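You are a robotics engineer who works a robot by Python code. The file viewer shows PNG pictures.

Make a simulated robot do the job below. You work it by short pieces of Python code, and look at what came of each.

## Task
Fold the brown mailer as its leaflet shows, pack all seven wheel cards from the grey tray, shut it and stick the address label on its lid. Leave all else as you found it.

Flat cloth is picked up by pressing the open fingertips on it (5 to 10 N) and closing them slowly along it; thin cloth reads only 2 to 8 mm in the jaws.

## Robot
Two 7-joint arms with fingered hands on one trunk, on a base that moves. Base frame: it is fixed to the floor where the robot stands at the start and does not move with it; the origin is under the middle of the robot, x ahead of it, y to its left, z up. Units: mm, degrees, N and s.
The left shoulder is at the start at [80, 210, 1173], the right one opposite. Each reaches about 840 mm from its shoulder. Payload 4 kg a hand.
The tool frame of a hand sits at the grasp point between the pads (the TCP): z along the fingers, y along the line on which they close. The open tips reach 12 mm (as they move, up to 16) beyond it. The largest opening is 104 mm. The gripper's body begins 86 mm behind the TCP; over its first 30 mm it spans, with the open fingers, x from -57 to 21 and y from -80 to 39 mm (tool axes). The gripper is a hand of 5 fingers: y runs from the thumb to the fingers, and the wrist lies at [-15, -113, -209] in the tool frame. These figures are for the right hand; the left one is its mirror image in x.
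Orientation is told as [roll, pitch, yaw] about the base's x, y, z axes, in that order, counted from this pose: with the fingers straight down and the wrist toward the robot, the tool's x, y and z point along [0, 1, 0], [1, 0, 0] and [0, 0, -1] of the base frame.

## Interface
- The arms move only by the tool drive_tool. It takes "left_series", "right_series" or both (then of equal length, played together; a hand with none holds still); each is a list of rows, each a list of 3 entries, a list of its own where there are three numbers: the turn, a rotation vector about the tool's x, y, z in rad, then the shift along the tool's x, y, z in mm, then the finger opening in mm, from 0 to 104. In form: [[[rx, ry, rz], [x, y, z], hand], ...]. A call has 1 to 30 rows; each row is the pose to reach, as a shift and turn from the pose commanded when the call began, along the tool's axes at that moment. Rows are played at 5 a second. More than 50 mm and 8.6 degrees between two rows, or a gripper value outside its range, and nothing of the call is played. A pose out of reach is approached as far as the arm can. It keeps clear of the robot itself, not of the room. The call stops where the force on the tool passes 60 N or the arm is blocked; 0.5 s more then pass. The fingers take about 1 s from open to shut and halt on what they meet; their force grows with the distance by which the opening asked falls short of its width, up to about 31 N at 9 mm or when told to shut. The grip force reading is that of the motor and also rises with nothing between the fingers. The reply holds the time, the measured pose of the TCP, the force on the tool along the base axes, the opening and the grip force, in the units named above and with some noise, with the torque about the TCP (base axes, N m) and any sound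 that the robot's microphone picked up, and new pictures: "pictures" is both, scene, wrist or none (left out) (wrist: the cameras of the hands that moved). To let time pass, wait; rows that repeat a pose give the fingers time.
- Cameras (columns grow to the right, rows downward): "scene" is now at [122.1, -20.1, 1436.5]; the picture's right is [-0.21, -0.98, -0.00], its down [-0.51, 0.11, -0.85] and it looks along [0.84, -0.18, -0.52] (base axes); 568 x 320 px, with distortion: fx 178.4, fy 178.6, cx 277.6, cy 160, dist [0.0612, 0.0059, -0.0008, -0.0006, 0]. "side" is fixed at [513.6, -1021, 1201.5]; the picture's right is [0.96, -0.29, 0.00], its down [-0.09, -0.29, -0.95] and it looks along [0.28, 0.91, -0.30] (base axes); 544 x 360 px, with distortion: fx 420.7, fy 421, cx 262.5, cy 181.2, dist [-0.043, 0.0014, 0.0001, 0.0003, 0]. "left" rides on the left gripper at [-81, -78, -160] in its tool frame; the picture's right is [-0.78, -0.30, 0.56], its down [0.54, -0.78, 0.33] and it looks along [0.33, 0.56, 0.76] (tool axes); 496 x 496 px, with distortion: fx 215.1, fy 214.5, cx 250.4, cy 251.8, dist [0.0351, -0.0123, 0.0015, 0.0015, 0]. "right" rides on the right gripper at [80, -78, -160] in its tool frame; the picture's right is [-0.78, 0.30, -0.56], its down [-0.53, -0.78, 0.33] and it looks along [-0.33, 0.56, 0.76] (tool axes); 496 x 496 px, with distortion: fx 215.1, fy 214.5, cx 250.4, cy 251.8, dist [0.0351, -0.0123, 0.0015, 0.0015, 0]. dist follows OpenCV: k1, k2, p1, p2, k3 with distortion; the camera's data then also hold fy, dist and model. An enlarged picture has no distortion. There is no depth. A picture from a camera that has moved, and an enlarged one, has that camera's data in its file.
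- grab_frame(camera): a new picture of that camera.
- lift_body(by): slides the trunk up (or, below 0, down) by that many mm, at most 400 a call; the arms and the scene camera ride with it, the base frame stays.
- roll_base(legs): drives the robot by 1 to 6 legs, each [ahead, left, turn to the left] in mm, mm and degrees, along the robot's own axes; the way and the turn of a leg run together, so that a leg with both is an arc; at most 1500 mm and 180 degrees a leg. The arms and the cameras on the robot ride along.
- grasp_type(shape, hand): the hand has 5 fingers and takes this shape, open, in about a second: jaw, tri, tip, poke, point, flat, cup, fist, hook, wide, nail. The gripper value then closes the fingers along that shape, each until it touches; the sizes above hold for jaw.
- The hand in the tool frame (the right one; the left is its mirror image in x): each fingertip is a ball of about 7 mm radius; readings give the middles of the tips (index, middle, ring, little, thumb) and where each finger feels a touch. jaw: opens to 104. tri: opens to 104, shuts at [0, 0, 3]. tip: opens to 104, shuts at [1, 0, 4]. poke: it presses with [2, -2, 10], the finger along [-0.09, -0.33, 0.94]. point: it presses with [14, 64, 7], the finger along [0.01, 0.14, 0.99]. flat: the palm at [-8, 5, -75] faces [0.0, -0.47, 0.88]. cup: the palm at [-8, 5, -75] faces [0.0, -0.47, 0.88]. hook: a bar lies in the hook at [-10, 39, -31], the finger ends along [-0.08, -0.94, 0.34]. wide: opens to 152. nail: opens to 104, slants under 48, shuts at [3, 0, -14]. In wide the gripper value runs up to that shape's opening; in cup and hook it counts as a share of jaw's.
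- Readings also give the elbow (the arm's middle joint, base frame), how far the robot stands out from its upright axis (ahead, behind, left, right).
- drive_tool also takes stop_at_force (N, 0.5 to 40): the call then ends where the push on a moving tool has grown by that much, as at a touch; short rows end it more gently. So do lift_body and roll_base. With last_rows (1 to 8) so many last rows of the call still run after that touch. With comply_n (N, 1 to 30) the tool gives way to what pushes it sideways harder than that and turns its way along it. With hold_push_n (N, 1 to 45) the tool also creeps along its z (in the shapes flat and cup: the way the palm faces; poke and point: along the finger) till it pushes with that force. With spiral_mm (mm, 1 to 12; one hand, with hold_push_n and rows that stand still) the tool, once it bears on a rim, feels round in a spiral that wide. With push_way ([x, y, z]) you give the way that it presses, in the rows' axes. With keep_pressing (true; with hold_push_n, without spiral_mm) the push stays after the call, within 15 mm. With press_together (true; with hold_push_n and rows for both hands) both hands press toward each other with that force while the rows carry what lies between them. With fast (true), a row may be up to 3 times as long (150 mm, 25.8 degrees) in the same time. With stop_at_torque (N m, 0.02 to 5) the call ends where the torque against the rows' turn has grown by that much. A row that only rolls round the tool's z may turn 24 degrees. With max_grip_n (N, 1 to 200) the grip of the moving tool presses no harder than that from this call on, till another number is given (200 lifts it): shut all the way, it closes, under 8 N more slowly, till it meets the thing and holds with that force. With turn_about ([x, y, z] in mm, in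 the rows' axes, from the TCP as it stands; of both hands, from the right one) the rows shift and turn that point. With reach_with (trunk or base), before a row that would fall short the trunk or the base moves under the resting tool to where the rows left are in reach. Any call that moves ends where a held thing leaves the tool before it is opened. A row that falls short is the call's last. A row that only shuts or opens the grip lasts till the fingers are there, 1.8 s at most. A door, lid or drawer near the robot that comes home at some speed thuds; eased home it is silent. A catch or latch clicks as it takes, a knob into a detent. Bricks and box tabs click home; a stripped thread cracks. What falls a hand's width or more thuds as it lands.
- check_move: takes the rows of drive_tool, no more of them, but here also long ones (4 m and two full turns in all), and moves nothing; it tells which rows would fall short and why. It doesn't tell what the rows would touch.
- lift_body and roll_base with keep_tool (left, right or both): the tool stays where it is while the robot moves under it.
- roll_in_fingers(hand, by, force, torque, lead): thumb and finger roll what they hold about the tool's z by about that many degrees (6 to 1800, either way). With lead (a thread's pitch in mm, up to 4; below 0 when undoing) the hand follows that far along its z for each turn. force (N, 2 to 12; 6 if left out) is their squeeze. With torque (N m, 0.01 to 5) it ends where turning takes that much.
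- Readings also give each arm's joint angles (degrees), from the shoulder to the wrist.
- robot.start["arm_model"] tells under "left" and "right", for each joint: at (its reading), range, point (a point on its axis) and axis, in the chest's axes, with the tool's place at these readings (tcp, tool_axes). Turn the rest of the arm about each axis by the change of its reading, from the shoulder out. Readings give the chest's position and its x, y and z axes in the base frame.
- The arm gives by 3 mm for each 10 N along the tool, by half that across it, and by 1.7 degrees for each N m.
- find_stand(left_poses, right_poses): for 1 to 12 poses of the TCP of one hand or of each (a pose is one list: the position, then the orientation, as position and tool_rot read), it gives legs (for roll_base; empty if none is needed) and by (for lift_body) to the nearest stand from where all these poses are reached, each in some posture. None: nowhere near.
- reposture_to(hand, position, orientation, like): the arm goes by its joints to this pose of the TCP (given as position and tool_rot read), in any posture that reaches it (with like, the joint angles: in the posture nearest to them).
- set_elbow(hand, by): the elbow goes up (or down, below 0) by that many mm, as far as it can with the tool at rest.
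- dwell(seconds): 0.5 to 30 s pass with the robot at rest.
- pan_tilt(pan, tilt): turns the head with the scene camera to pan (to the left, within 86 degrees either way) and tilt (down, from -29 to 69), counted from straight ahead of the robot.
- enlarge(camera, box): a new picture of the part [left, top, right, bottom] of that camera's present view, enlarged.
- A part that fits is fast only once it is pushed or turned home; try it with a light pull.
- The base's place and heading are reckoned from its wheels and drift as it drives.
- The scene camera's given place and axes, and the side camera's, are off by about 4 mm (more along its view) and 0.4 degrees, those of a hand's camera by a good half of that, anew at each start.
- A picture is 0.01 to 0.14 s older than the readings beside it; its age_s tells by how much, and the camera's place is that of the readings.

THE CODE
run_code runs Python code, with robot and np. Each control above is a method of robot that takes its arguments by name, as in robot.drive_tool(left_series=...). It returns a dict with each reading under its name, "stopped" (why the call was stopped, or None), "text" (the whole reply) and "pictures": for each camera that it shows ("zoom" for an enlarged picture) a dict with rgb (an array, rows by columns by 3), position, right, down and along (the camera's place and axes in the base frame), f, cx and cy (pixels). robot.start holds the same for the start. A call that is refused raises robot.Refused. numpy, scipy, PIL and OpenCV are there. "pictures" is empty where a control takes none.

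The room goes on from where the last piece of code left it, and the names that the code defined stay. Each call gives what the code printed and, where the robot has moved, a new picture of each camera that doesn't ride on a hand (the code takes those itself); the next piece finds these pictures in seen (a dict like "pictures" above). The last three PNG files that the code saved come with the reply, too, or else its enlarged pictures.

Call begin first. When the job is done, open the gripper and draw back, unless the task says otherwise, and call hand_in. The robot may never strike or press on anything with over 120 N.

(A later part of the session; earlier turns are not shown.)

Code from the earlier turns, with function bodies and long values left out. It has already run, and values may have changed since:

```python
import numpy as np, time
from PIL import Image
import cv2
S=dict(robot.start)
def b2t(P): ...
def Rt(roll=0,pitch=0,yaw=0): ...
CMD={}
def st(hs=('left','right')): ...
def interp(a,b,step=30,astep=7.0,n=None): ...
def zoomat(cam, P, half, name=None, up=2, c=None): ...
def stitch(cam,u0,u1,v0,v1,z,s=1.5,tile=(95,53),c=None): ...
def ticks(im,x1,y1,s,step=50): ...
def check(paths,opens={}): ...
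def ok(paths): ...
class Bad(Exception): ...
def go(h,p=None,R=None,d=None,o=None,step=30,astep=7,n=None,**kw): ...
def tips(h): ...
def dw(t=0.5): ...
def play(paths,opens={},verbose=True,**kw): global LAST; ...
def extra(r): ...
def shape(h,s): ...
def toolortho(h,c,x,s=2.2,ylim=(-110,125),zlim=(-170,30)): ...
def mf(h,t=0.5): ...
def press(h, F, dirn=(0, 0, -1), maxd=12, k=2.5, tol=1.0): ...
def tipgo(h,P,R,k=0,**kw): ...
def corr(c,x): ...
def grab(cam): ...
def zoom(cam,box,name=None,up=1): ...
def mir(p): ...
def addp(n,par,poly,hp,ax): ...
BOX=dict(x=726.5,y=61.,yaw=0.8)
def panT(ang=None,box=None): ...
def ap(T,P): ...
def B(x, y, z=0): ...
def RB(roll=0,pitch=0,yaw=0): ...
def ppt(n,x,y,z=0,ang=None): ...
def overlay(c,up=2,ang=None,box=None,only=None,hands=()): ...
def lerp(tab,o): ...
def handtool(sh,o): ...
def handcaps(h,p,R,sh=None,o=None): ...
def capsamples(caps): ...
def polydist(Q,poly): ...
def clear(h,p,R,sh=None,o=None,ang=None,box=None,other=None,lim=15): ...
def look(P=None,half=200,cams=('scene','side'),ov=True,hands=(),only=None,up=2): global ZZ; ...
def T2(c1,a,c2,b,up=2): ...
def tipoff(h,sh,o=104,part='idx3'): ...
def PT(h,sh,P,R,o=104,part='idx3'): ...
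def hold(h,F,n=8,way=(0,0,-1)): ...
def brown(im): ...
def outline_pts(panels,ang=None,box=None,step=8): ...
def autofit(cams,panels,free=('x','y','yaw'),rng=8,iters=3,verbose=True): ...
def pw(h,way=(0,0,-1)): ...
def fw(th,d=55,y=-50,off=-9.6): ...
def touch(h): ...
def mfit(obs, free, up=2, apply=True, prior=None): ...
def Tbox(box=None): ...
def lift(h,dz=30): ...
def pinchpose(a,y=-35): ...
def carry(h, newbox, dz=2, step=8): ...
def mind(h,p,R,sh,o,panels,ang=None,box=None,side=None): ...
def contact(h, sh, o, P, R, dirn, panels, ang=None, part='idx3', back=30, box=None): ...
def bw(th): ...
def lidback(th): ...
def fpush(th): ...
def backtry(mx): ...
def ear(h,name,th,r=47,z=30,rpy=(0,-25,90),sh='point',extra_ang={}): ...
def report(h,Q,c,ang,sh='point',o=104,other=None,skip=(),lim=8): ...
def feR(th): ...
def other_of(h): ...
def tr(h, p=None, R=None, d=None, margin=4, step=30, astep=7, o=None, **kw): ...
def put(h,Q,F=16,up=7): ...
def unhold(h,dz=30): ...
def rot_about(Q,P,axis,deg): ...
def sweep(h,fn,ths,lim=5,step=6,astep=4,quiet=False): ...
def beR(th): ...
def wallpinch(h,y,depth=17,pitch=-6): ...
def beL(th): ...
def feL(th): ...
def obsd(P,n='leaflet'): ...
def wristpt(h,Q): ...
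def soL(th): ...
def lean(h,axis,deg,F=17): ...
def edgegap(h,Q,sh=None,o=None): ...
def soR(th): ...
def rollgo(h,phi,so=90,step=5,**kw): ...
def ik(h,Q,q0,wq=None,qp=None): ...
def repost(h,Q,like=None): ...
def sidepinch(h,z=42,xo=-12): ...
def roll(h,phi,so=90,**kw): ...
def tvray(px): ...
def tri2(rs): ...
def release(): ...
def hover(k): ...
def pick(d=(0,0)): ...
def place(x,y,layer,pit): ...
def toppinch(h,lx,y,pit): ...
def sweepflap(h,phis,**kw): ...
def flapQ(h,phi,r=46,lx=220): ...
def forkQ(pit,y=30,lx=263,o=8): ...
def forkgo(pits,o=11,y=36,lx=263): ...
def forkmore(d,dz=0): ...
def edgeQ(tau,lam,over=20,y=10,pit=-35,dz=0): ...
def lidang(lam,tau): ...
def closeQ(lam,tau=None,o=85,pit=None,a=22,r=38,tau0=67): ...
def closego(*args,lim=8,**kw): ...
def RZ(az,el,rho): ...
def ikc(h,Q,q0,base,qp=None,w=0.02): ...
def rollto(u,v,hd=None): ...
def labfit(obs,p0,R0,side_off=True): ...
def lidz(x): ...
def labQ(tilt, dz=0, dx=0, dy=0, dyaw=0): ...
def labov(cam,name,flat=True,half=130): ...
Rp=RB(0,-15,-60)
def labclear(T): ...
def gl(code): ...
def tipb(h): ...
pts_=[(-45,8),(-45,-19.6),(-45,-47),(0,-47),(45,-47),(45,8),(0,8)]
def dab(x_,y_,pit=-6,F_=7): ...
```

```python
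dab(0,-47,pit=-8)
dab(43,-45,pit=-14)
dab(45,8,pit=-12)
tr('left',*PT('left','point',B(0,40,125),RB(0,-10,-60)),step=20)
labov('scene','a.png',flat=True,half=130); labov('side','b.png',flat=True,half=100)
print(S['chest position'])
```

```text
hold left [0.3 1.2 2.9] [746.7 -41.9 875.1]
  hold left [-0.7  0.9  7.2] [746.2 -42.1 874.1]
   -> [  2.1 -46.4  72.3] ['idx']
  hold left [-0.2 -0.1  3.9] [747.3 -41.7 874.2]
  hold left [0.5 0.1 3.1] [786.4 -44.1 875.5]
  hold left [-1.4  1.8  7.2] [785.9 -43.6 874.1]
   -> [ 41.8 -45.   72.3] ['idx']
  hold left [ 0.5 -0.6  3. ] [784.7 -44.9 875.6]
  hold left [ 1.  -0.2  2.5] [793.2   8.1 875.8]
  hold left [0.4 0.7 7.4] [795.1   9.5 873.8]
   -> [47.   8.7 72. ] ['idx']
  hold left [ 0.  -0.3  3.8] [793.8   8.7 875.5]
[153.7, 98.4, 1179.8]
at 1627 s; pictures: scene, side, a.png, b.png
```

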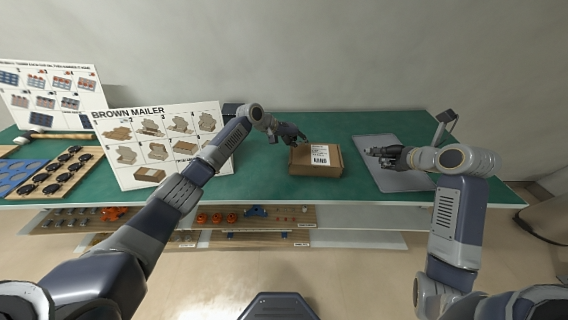

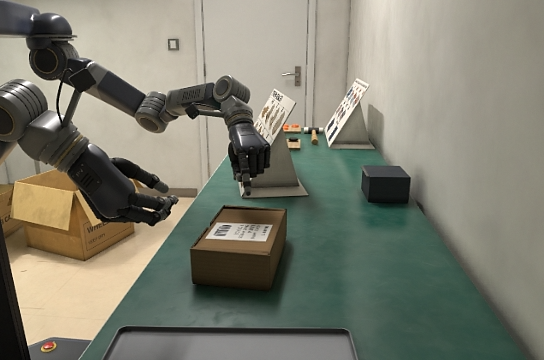

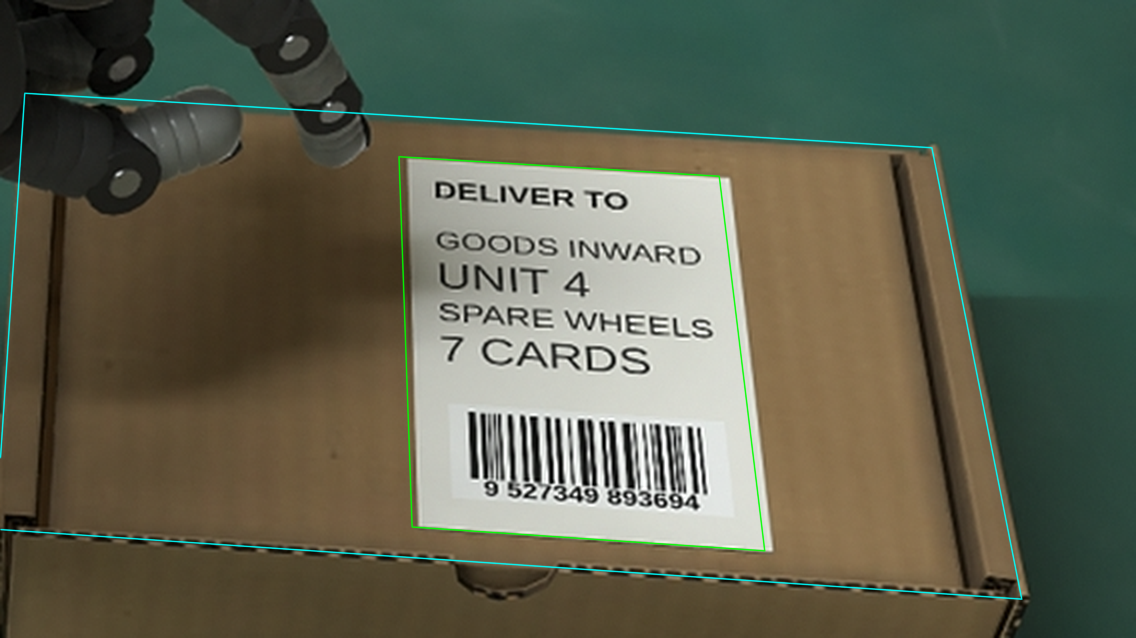

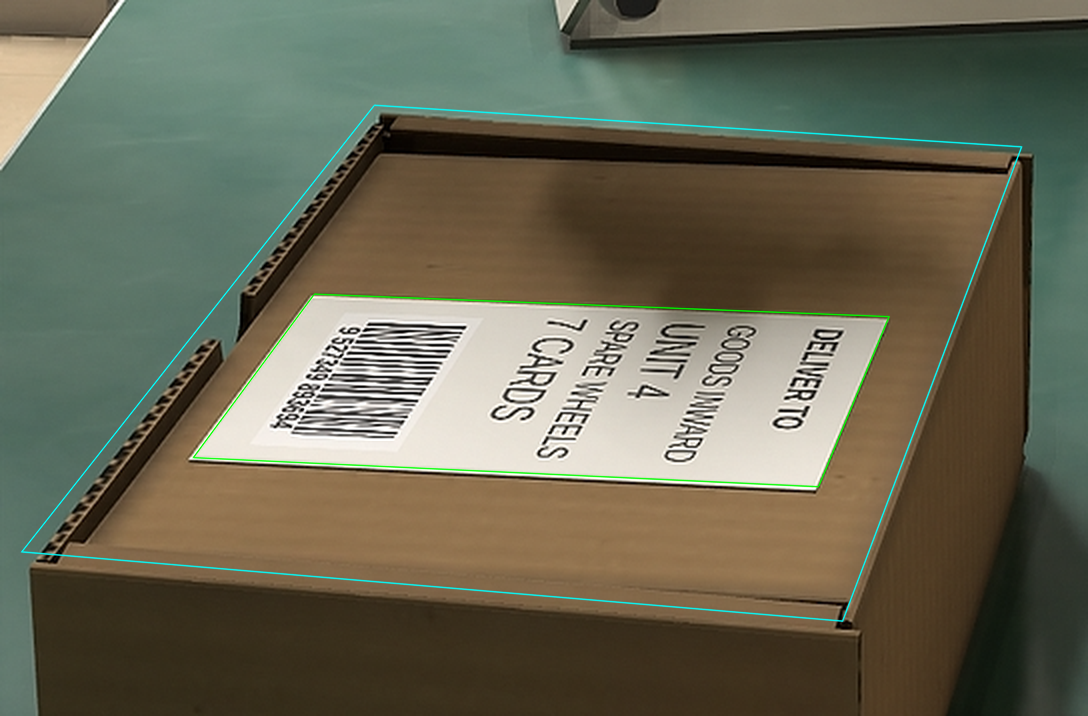

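```python
Rr=RB(0,-8,45)
Qr1=(np.array([660,-190,1000.]),RZ(45,-55,50))
Qr2=PT('right','point',B(10,-150,170),Rr)
Qr3=PT('right','point',B(15,-82,76),Rr)
qq=np.array(S['right_joint angles'])
for Q_ in (Qr1,Qr2,Qr3):
    qq,e_=ik('right',Q_,qq); print(Q_[0],qq.round(),round(e_,1))
Ql=PT('left','point',B(-5,-5,75),RB(0,-8,-60))
print(clear('right',*Qr3,sh='point',other=handcaps('left',*Ql),lim=60)[:20])
pth=interp(CMD['right'],Qr1,30,7)+interp(Qr1,Qr2,30,7)
print(len(pth),ok({'right':pth}))
```

```text
[ 660. -190. 1000.] [ 65.  37. -38.  98.  56. -68.   3.] 0.0
[ 709.  -197.5  961.5] [ 50.  62. -39.  62.  71. -82. -47.] 0.0
[ 719.1 -130.1  867.5] [ 45.  50. -44.  64.  65. -71. -47.] 0.0
[(0.2, 'lid', 'idx3'), (8.5, 'lfR', 'idx3'), (11.1, 'siR', 'idx3'), (11.9, 'spR', 'idx3'), (13.5, 'lid', 'idx2'), (14.1, 'spR', 'idx2'), (14.5, 'siR', 'idx2'), (16.1, 'lfR', 'idx2'), (17.1, 'soR', 'idx3'), (17.1, 'spR', 'th3'), (18.4, 'soR', 'th3'), (18.5, 'soR', 'idx2'), (18.9, 'siR', 'th3'), (19.5, 'spR', 'th2'), (19.9, 'soR', 'th2'), (20.5, 'beR', 'idx3'), (22.9, 'lid', 'th3'), (23.0, 'spR', 'mid1'), (23.7, 'soR', 'mid1'), (23.8, 'siR', 'th2')]
20 True
at 1627 s; pictures: scene, side
```

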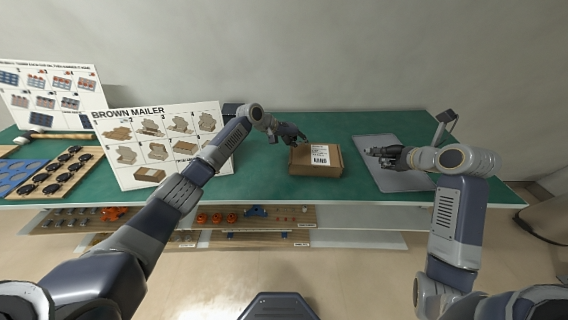

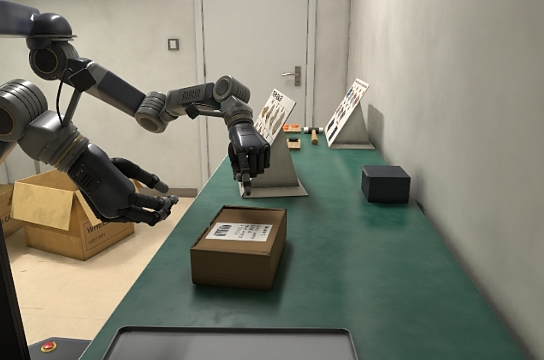

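```python
tr('right',*Qr1)
shape('right','point')
tr('right',*Qr2)
tr('right',*PT('right','point',B(15,-78,100),Rr),step=20)
go('right',*PT('right','point',B(15,-78,lidz(15)+7.5),Rr),step=6)
hold('right',3,n=8); hold('right',8,n=10)
print(tipb('right'),touch('right'))
Rq=RB(0,-8,-60)
tr('left',*PT('left','point',B(-2,-12,95),Rq),step=15)
go('left',*PT('left','point',B(-2,-12,lidz(0)+7.5),Rq),step=5)
hold('left',3,n=8)
labov('scene','a.png',flat=True,half=130); Z0s=ZZ['scene']; labov('side','b.png',flat=True,half=100); Z0d=ZZ['side']
```

```text
hold right [ 0.2 -0.2  3.3] [756.7 -74.2 872.3]
  hold right [-0.2 -1.   8.3] [757.9 -73.9 872.7]
[ 16.2 -77.2  71. ] ['idx']
  hold left [-0.8  0.   3.4] [744.7  -6.9 873.1]
at 1646 s; pictures: scene, side, a.png, b.png
```

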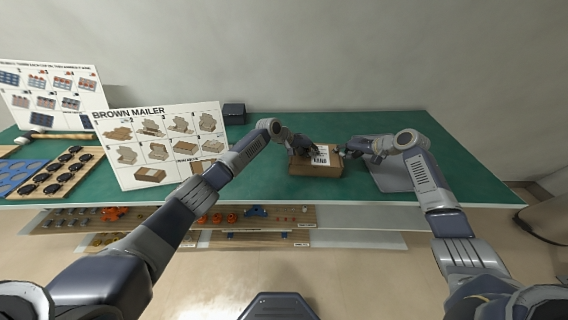

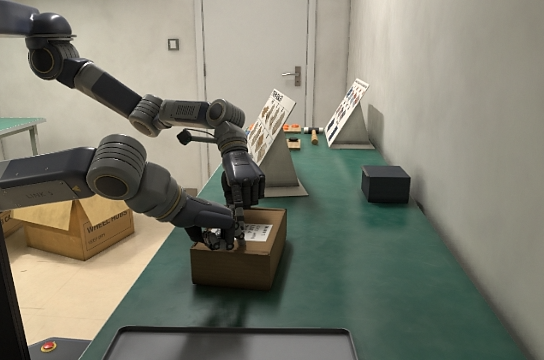

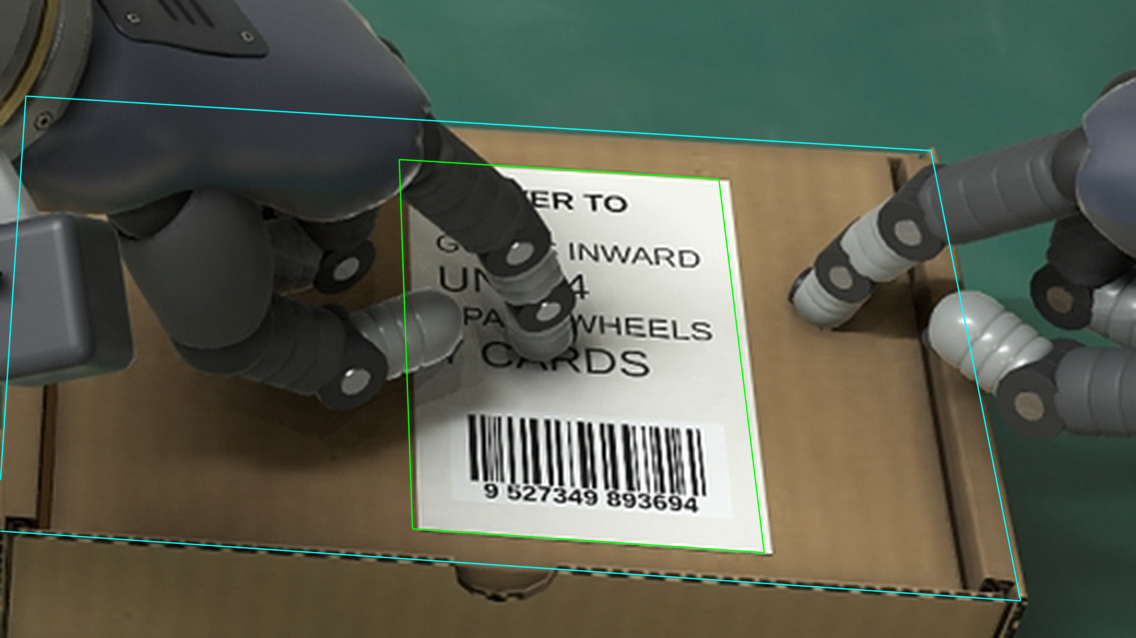

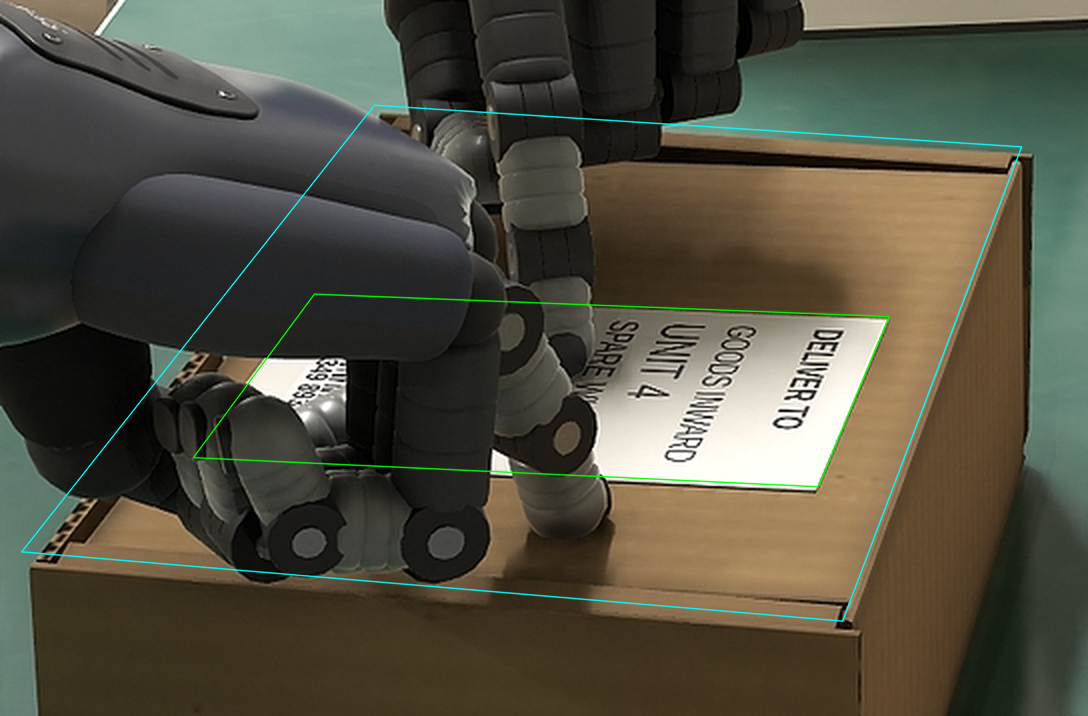

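```python
eyb=B(0,1,0)-B(0,0,0)
pc,Rc_=CMD['left']
t0_=tipb('left')
pth=[(pc+eyb*7*k/12,Rc_) for k in range(1,13)]
wv=Rc_.T@np.array([0,0,-1.])
r=play({'left':pth},hold_push_n=3,keep_pressing=True,push_way=[float(v) for v in wv])
print(r['stopped'],mf('left'),mf('right'),t0_,tipb('left'),tipb('right'))
labov('scene','a.png',flat=True,half=130); labov('side','b.png',flat=True,half=100)
```

```text
None [-0.4 -2.2  3.6] [ 0.1 -0.   8.8] [ -2.  -11.4  71.3] [-2.3 -4.2 72.8] [ 16.  -76.6  71.7]
at 1650 s; pictures: scene, side, a.png, b.png
```

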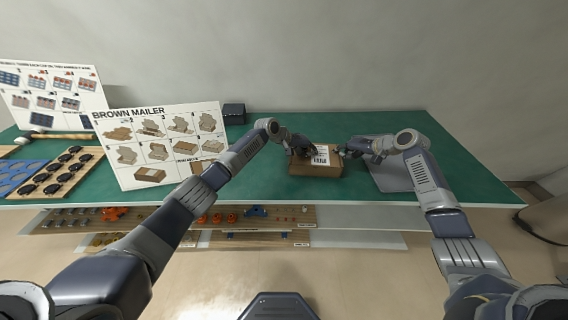

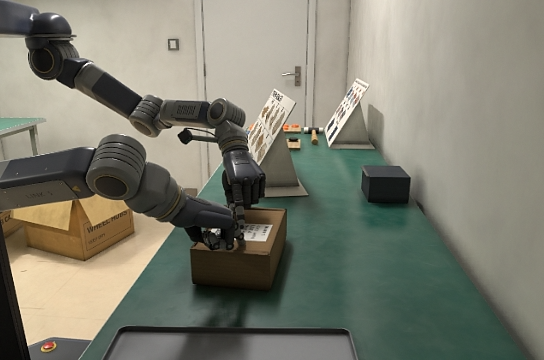

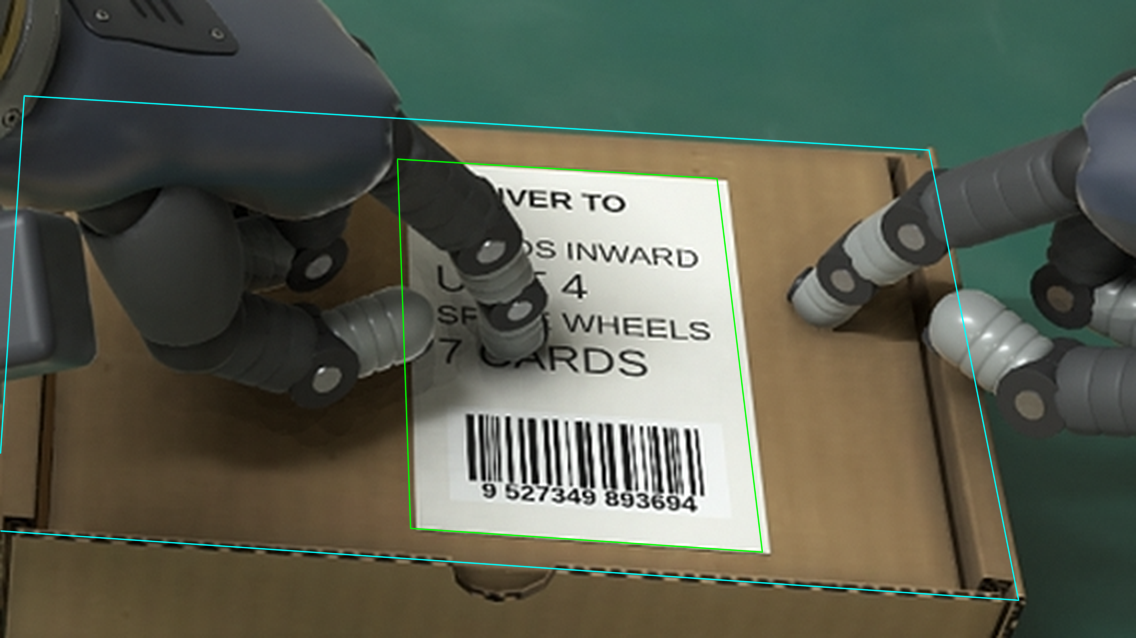

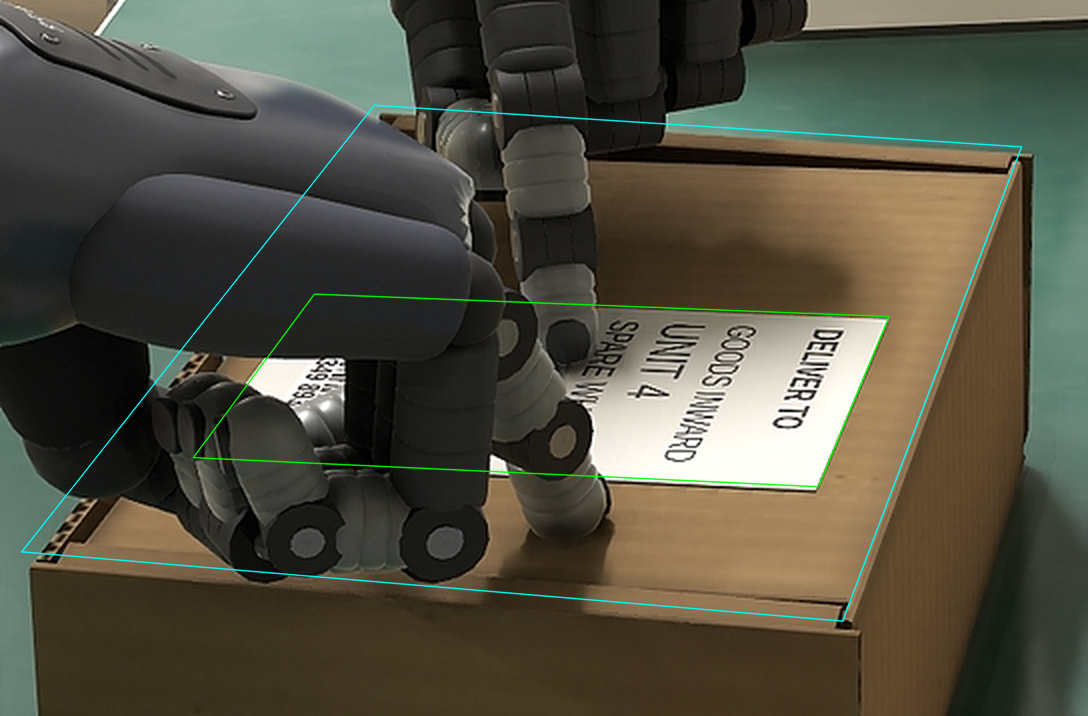

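```python
unhold('left',25)
unhold('right',25)
tr('left',*PT('left','point',B(-20,60,160),RB(0,-10,-55)),step=25)
tr('left',np.array([600,270,980.]),Rt(0,-10,-45),step=30)
tr('right',*PT('right','point',B(-20,-130,160),Rr),step=25)
tr('right',np.array([580,-220,980.]),Rt(0,-10,35),step=30)
st()
shape('left','jaw'); shape('right','jaw')
dw(5)
st()
look(B(0,0,40),half=150,cams=('scene','side'),ov=False)
```

```text
hold left [-0.2 -1.2  3.4] [746.9   0.4 872.5]
  hold right [1.7 1.9 3.5] [755.6 -73.6 875.2]
L p [597.6 270.5 977.3] rpy [  0.2 -10.1 -45.2] F [-0.3 -0.4 -0.7] w 0.0 gf 0.0 point q [ 42  46 -51 107  56 -83 -11] elb [317. 514. 964.]
R p [ 580.5 -219.2  980.4] rpy [-0.2 -9.8 34.8] F [0.5 0.4 0.1] w 95.9 gf 0.1 point q [ 74  50 -44  94  75 -90 -37] elb [ 234. -274.  980.]
L p [597.9 270.4 977.2] rpy [  0.2 -10.1 -45.2] F [-0.1  0.5  0.3] w 103.0 gf 0.1 jaw q [ 42  46 -51 107  56 -83 -11] elb [317. 514. 964.]
R p [ 580.8 -218.9  980.8] rpy [-0.1 -9.9 34.8] F [ 0.1 -0.9  0.1] w 101.9 gf 0.1 jaw q [ 74  50 -44  94  75 -90 -37] elb [ 234. -274.  980.]
at 1670 s; pictures: scene, side, a.png, b.png
```

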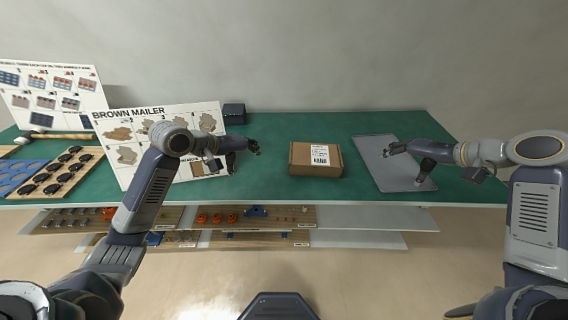

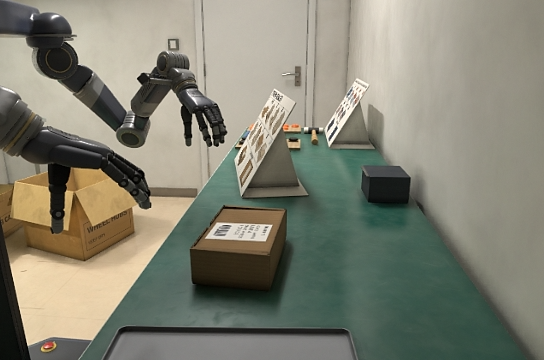

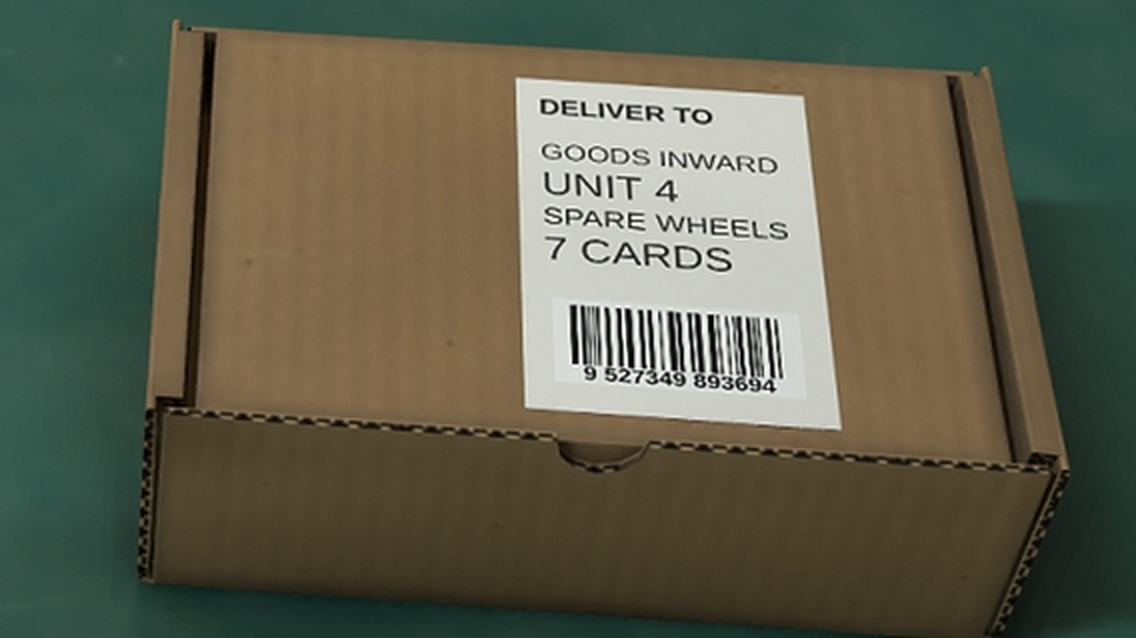

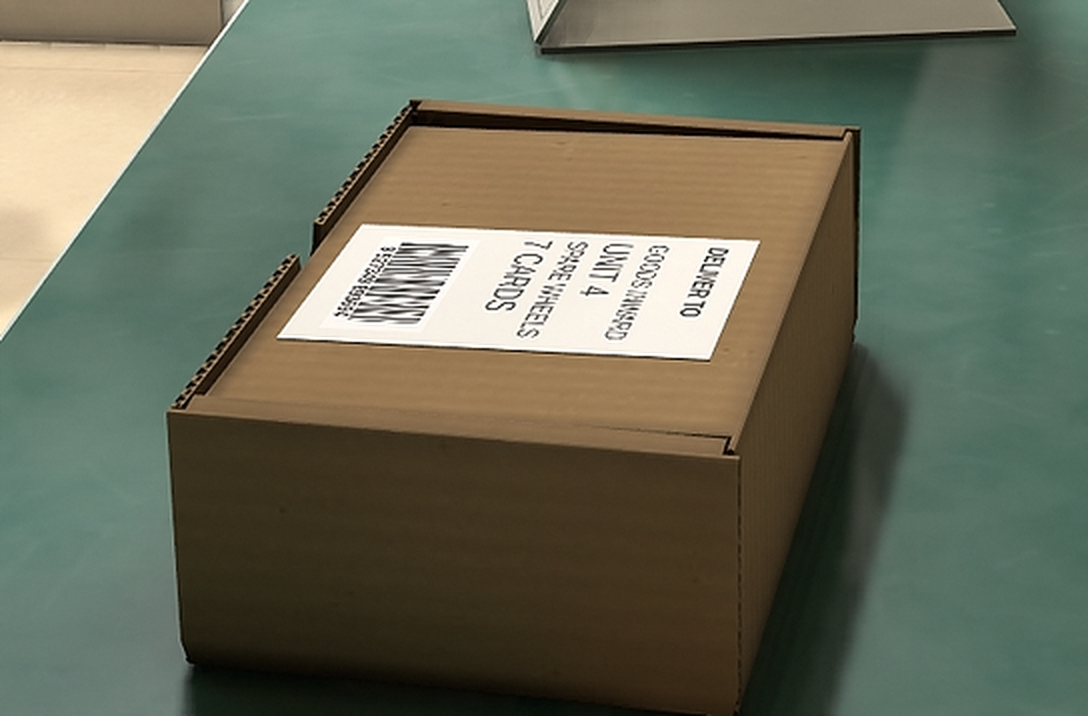

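```python
s0=robot.start['pictures']['side']['rgb']; s1=robot.grab_frame(camera='side')['pictures']['side']['rgb']
im_=np.concatenate([s0,s1],axis=0)
Image.fromarray(im_).resize((im_.shape[1]*2,im_.shape[0]*2),Image.LANCZOS).save('a.png')
z_=zoomat('scene',np.array([780,-335,805.]),220,c=grab('scene')); Image.fromarray(z_['rgb']).save('b.png')
```

```text
at 1670 s; pictures: a.png, b.png
```

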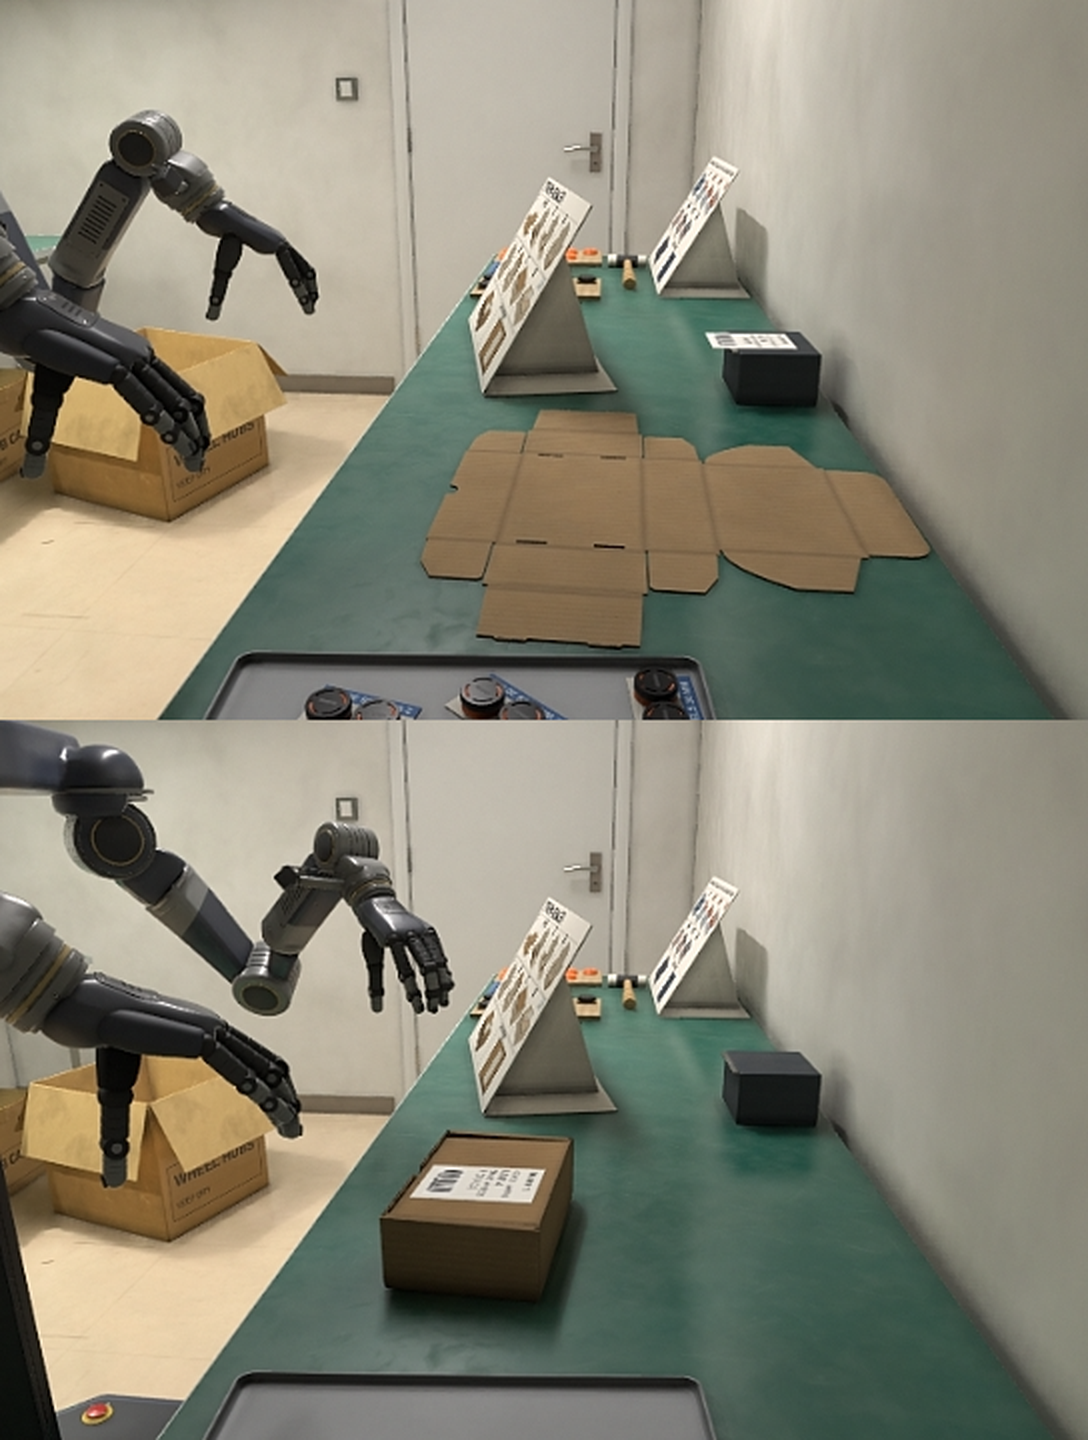

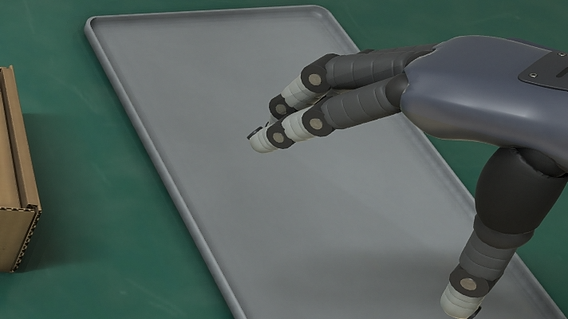

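```python
cam_=robot.start['pictures']['side']
def hit(px,zz):
    und=cv2.undistortPoints(np.array([[px]],float),np.array([[420.7,0,262.5],[0,421,181.2],[0,0,1]]),np.array([-0.043,0.0014,0.0001,0.0003,0]))[0,0]
    dd=np.array(cam_['along'])+und[0]*np.array(cam_['right'])+und[1]*np.array(cam_['down']); oo=np.array(cam_['position'])
    return b2t(oo+dd*(zz-oo[2])/dd[2])
cs=np.array([hit((u_/2,v_/2),803) for u_,v_ in ((497,545),(648,550),(526,455),(644,458))])
print(cs,cs.mean(0),BOX)
```

```text
[[768.9 -46.8 803. ]
 [909.7 -41.4 803. ]
 [774.  165.  803. ]
 [911.9 170.7 803. ]] [841.1  61.9 803. ] {'x': np.float64(747.5793963270505), 'y': np.float64(4.316247453300012), 'yaw': np.float64(-4.283072438648148)}
at 1670 s; pictures: none, as the robot has not moved
```

```python
shape('left','point'); shape('right','point')
RLq=RB(0,-14,-25); RRq=RB(0,-14,25)
QL0=PT('left','point',B(-92,70,26),RLq); QR0=PT('right','point',B(-92,-70,26),RRq)
QL1=PT('left','point',B(-78,70,26),RLq); QR1=PT('right','point',B(-78,-70,26),RRq)
print(clear('left',*QL1,other=handcaps('right',*QR1),lim=25)[:8])
print(clear('right',*QR1,other=handcaps('left',*QL1),lim=25)[:8])
dvec=np.array([95,40,0.])
for hh,Q_ in (('left',QL1),('right',QR1)):
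    qq=np.array(S[hh+'_joint angles'])
    for dd in (0,1):
        qq,e_=ik(hh,(Q_[0]+dd*dvec,Q_[1]),qq); print(hh,qq.round(),round(e_,1),wristpt(hh,(Q_[0]+dd*dvec,Q_[1])))
print([k for k in clear('left',QL1[0]+dvec,QL1[1],lim=80) if k[1] in('leaflet','disp','wall','tray')])
```

```text
[(0.2, 'front', 'idx3'), (1.4, 'tuck', 'idx3'), (5.8, 'front', 'idx2'), (7.1, 'tuck', 'idx2'), (16.0, 'front', 'idx1'), (17.6, 'base', 'idx3'), (17.6, 'lid', 'idx2'), (17.6, 'tuck', 'idx1')]
[(0.2, 'front', 'idx3'), (1.4, 'tuck', 'idx3'), (5.8, 'front', 'idx2'), (7.1, 'tuck', 'idx2'), (16.0, 'front', 'idx1'), (17.6, 'base', 'idx3'), (17.6, 'lid', 'idx2'), (17.6, 'tuck', 'idx1')]
left [ 18.  27. -59.  89.  10. -53.  17.] 0.0 [496.9 213.9 986.5]
left [ 16.  41. -55.  70.  27. -44.   7.] 0.0 [591.9 253.9 986.5]
right [ 69.  14. -56.  99.  39. -62. -34.] 0.0 [ 468.5 -165.6  986.5]
right [ 45.  31. -52.  81.  38. -51. -17.] 0.0 [ 563.5 -125.6  986.5]
[]
at 1673 s; pictures: scene, side
```

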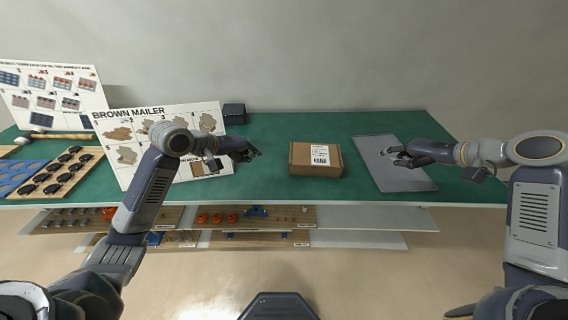

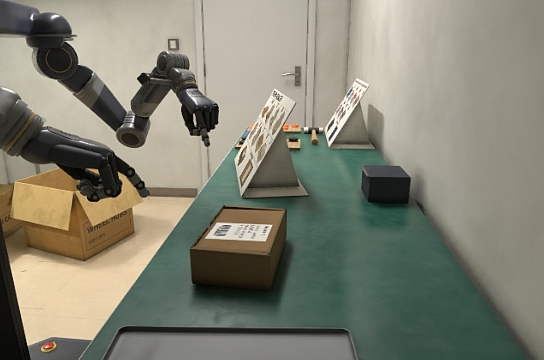

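```python
tr('left',QL0[0]+np.array([-10,10,80]),RLq)
tr('right',QR0[0]+np.array([-10,-10,80]),RRq)
tr('left',*QL0,step=18)
tr('right',*QR0,step=18)
st(); print(tipb('left'),tipb('right'))
look(B(-40,0,40),half=170,cams=('scene','side'),ov=False)
```

```text
L p [616.4 123.1 811.7] rpy [ -0.3 -14.1 -29.2] F [0.4 0.7 0.5] w 0.2 gf 0.2 point q [ 22  26 -65  92   9 -53  19] elb [282. 426. 906.]
R p [600.1 -93.4 809.4] rpy [ -0.1 -14.4  20.6] F [-0.2 -0.1 -0.1] w 0.0 gf 0.1 point q [ 77  10 -61 102  38 -63 -36] elb [ 177. -104.  881.]
[-92.8  72.5  21.4] [-91.4 -70.8  22.7]
at 1679 s; pictures: scene, side, a.png, b.png
```

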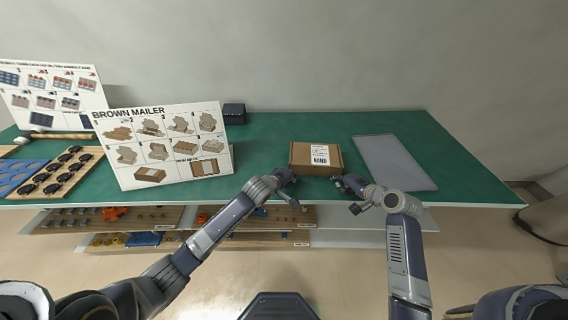

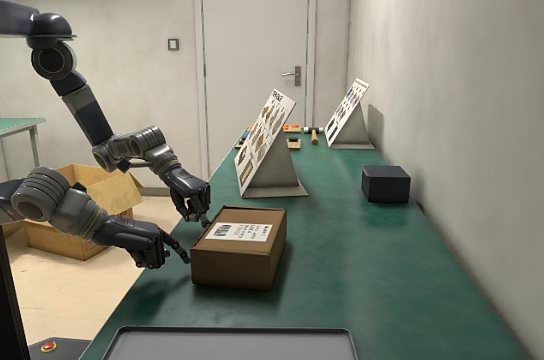

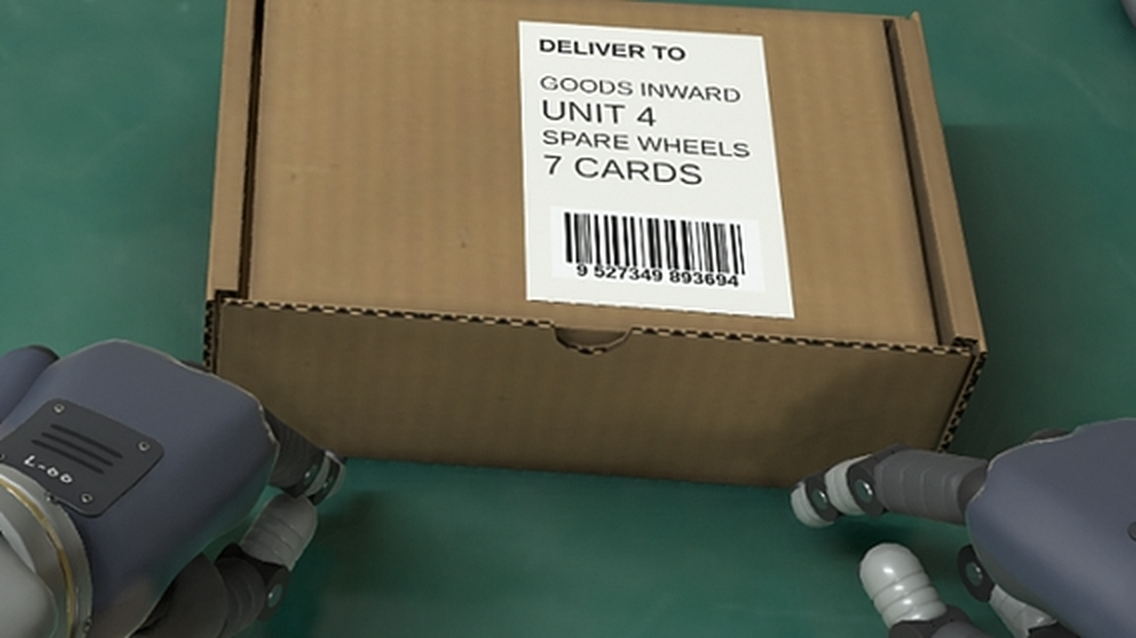

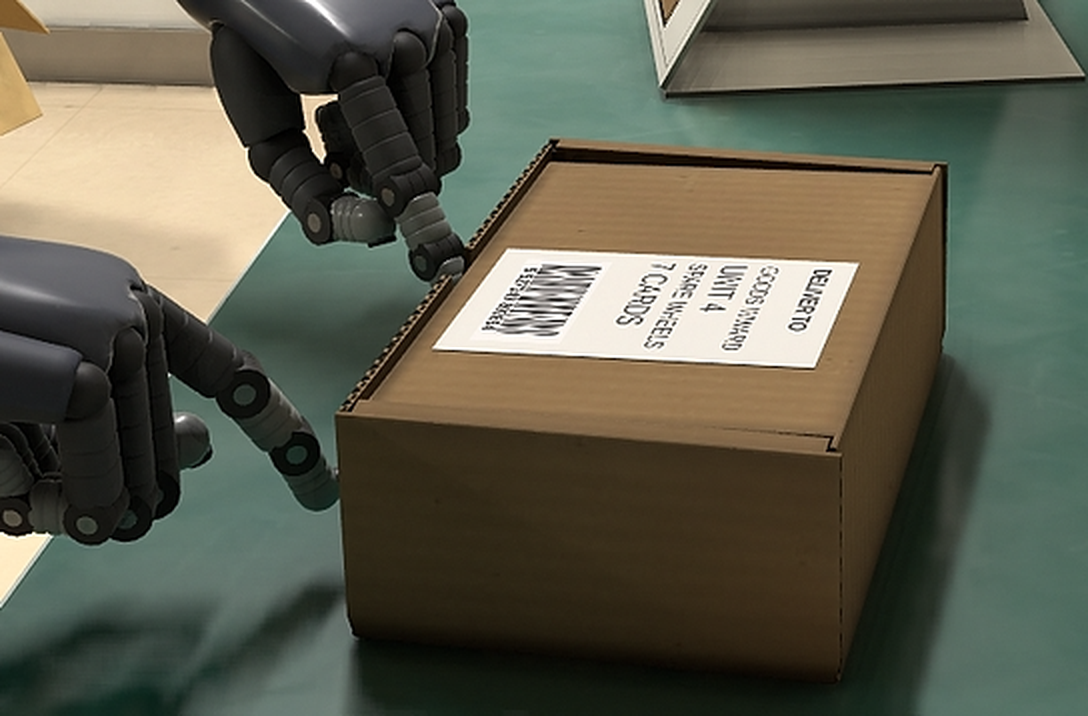

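```python
up3=np.array([0,0,3.])
pl_=interp(CMD['left'],(QL1[0]+up3,RLq),n=5)+interp((QL1[0]+up3,RLq),(QL1[0]+up3+dvec*0.3,RLq),n=10)
pr_=interp(CMD['right'],(QR1[0]+up3,RRq),n=5)+interp((QR1[0]+up3,RRq),(QR1[0]+up3+dvec*0.3,RRq),n=10)
assert ok({'left':pl_,'right':pr_})
r=play({'left':pl_,'right':pr_},stop_at_force=6)
print(r['stopped'],mf('left'),mf('right'),tipb('left'),tipb('right'))
look(B(0,10,40),half=170,cams=('scene','side'),ov=False)
```

```text
None [-0.5 -0.3  0.4] [-0.1  0.3 -0.2] [-51.   86.3  24.2] [-50.  -56.4  27.3]
at 1684 s; pictures: scene, side, a.png, b.png
```

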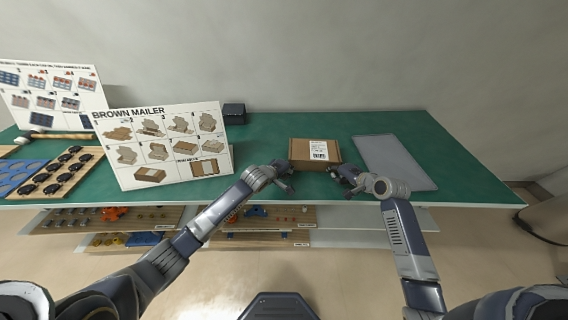

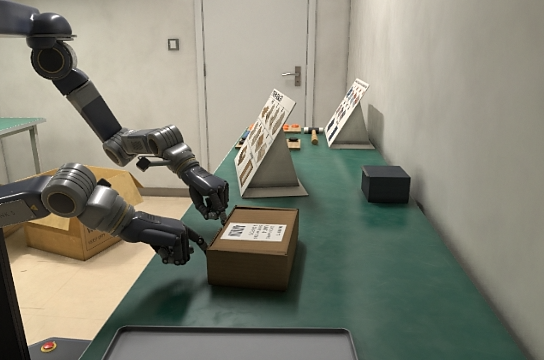

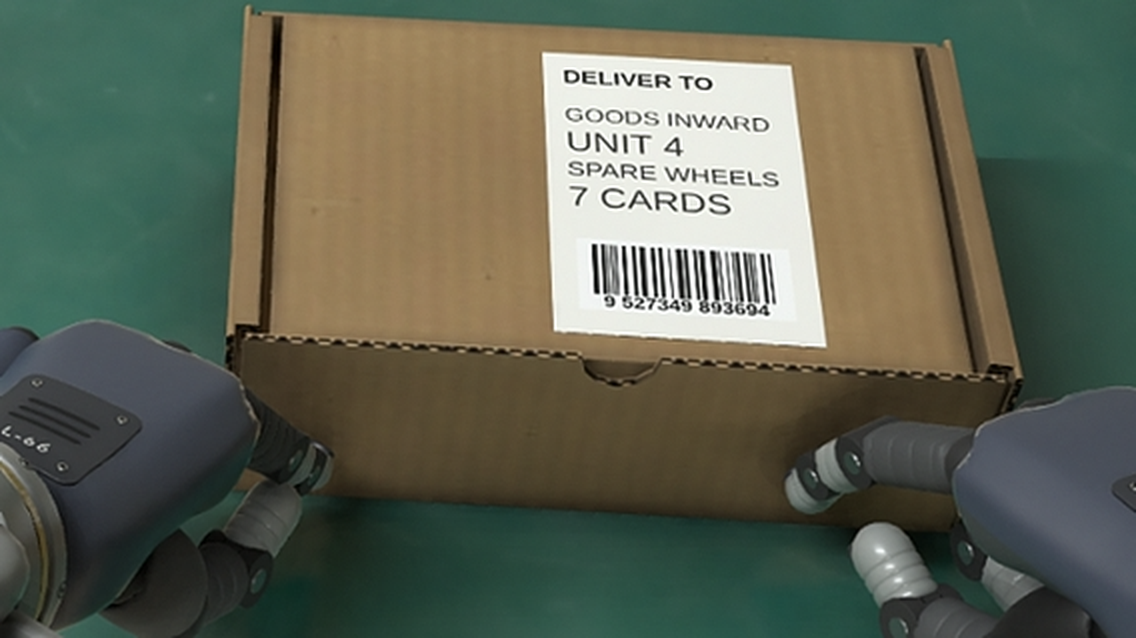

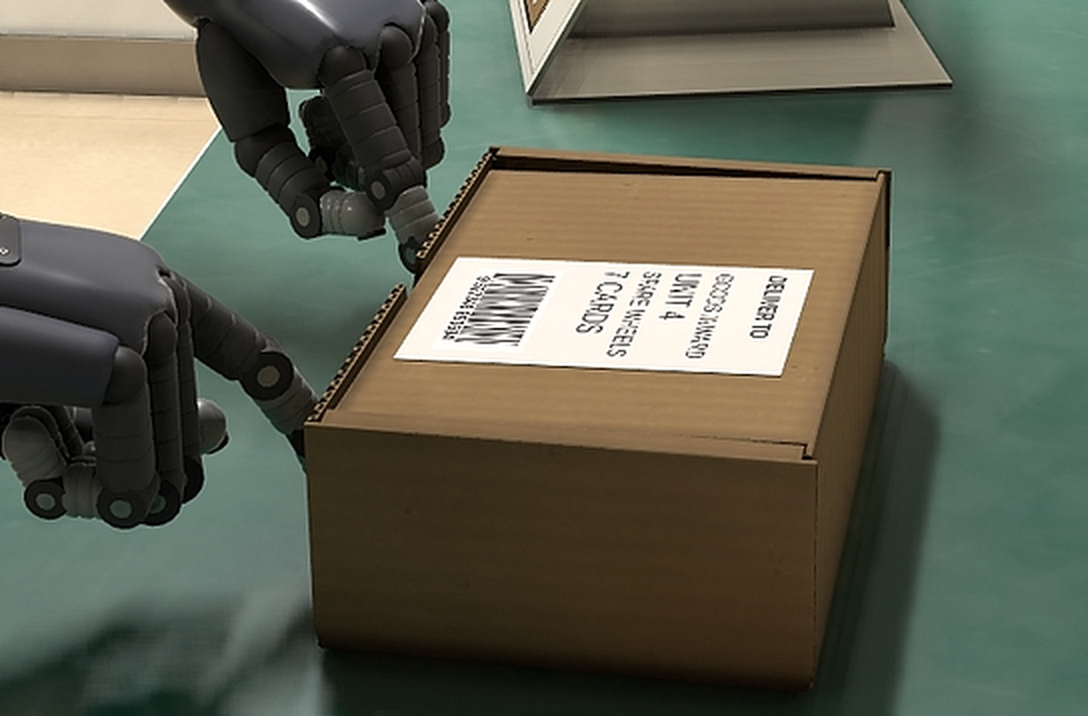

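```python
dl=np.array([61,0,0.]); dr=np.array([69,0,0.])
pl_=interp(CMD['left'],(CMD['left'][0]+dl,RLq),n=20)
pr_=interp(CMD['right'],(CMD['right'][0]+dr,RRq),n=20)
assert ok({'left':pl_,'right':pr_})
r=play({'left':pl_,'right':pr_},stop_at_force=6)
print(r['stopped'],mf('left'),mf('right'),tips('left')[0],tips('right')[0])
bk=np.array([-40,0,10.])
r=play({'left':interp(CMD['left'],(CMD['left'][0]+bk,RLq),n=5),'right':interp(CMD['right'],(CMD['right'][0]+bk,RRq),n=5)})
BOX.update(x=841.,y=12.,yaw=-1.)
labov('scene','a.png',flat=True,half=150); labov('side','b.png',flat=True,half=130)
```

```text
None [ 0.1 -0.1  0.3] [-0.2 -0.1  0.1] [764.1  95.  826.9] [763.7 -47.8 829.1]
at 1691 s; pictures: scene, side, a.png, b.png
```

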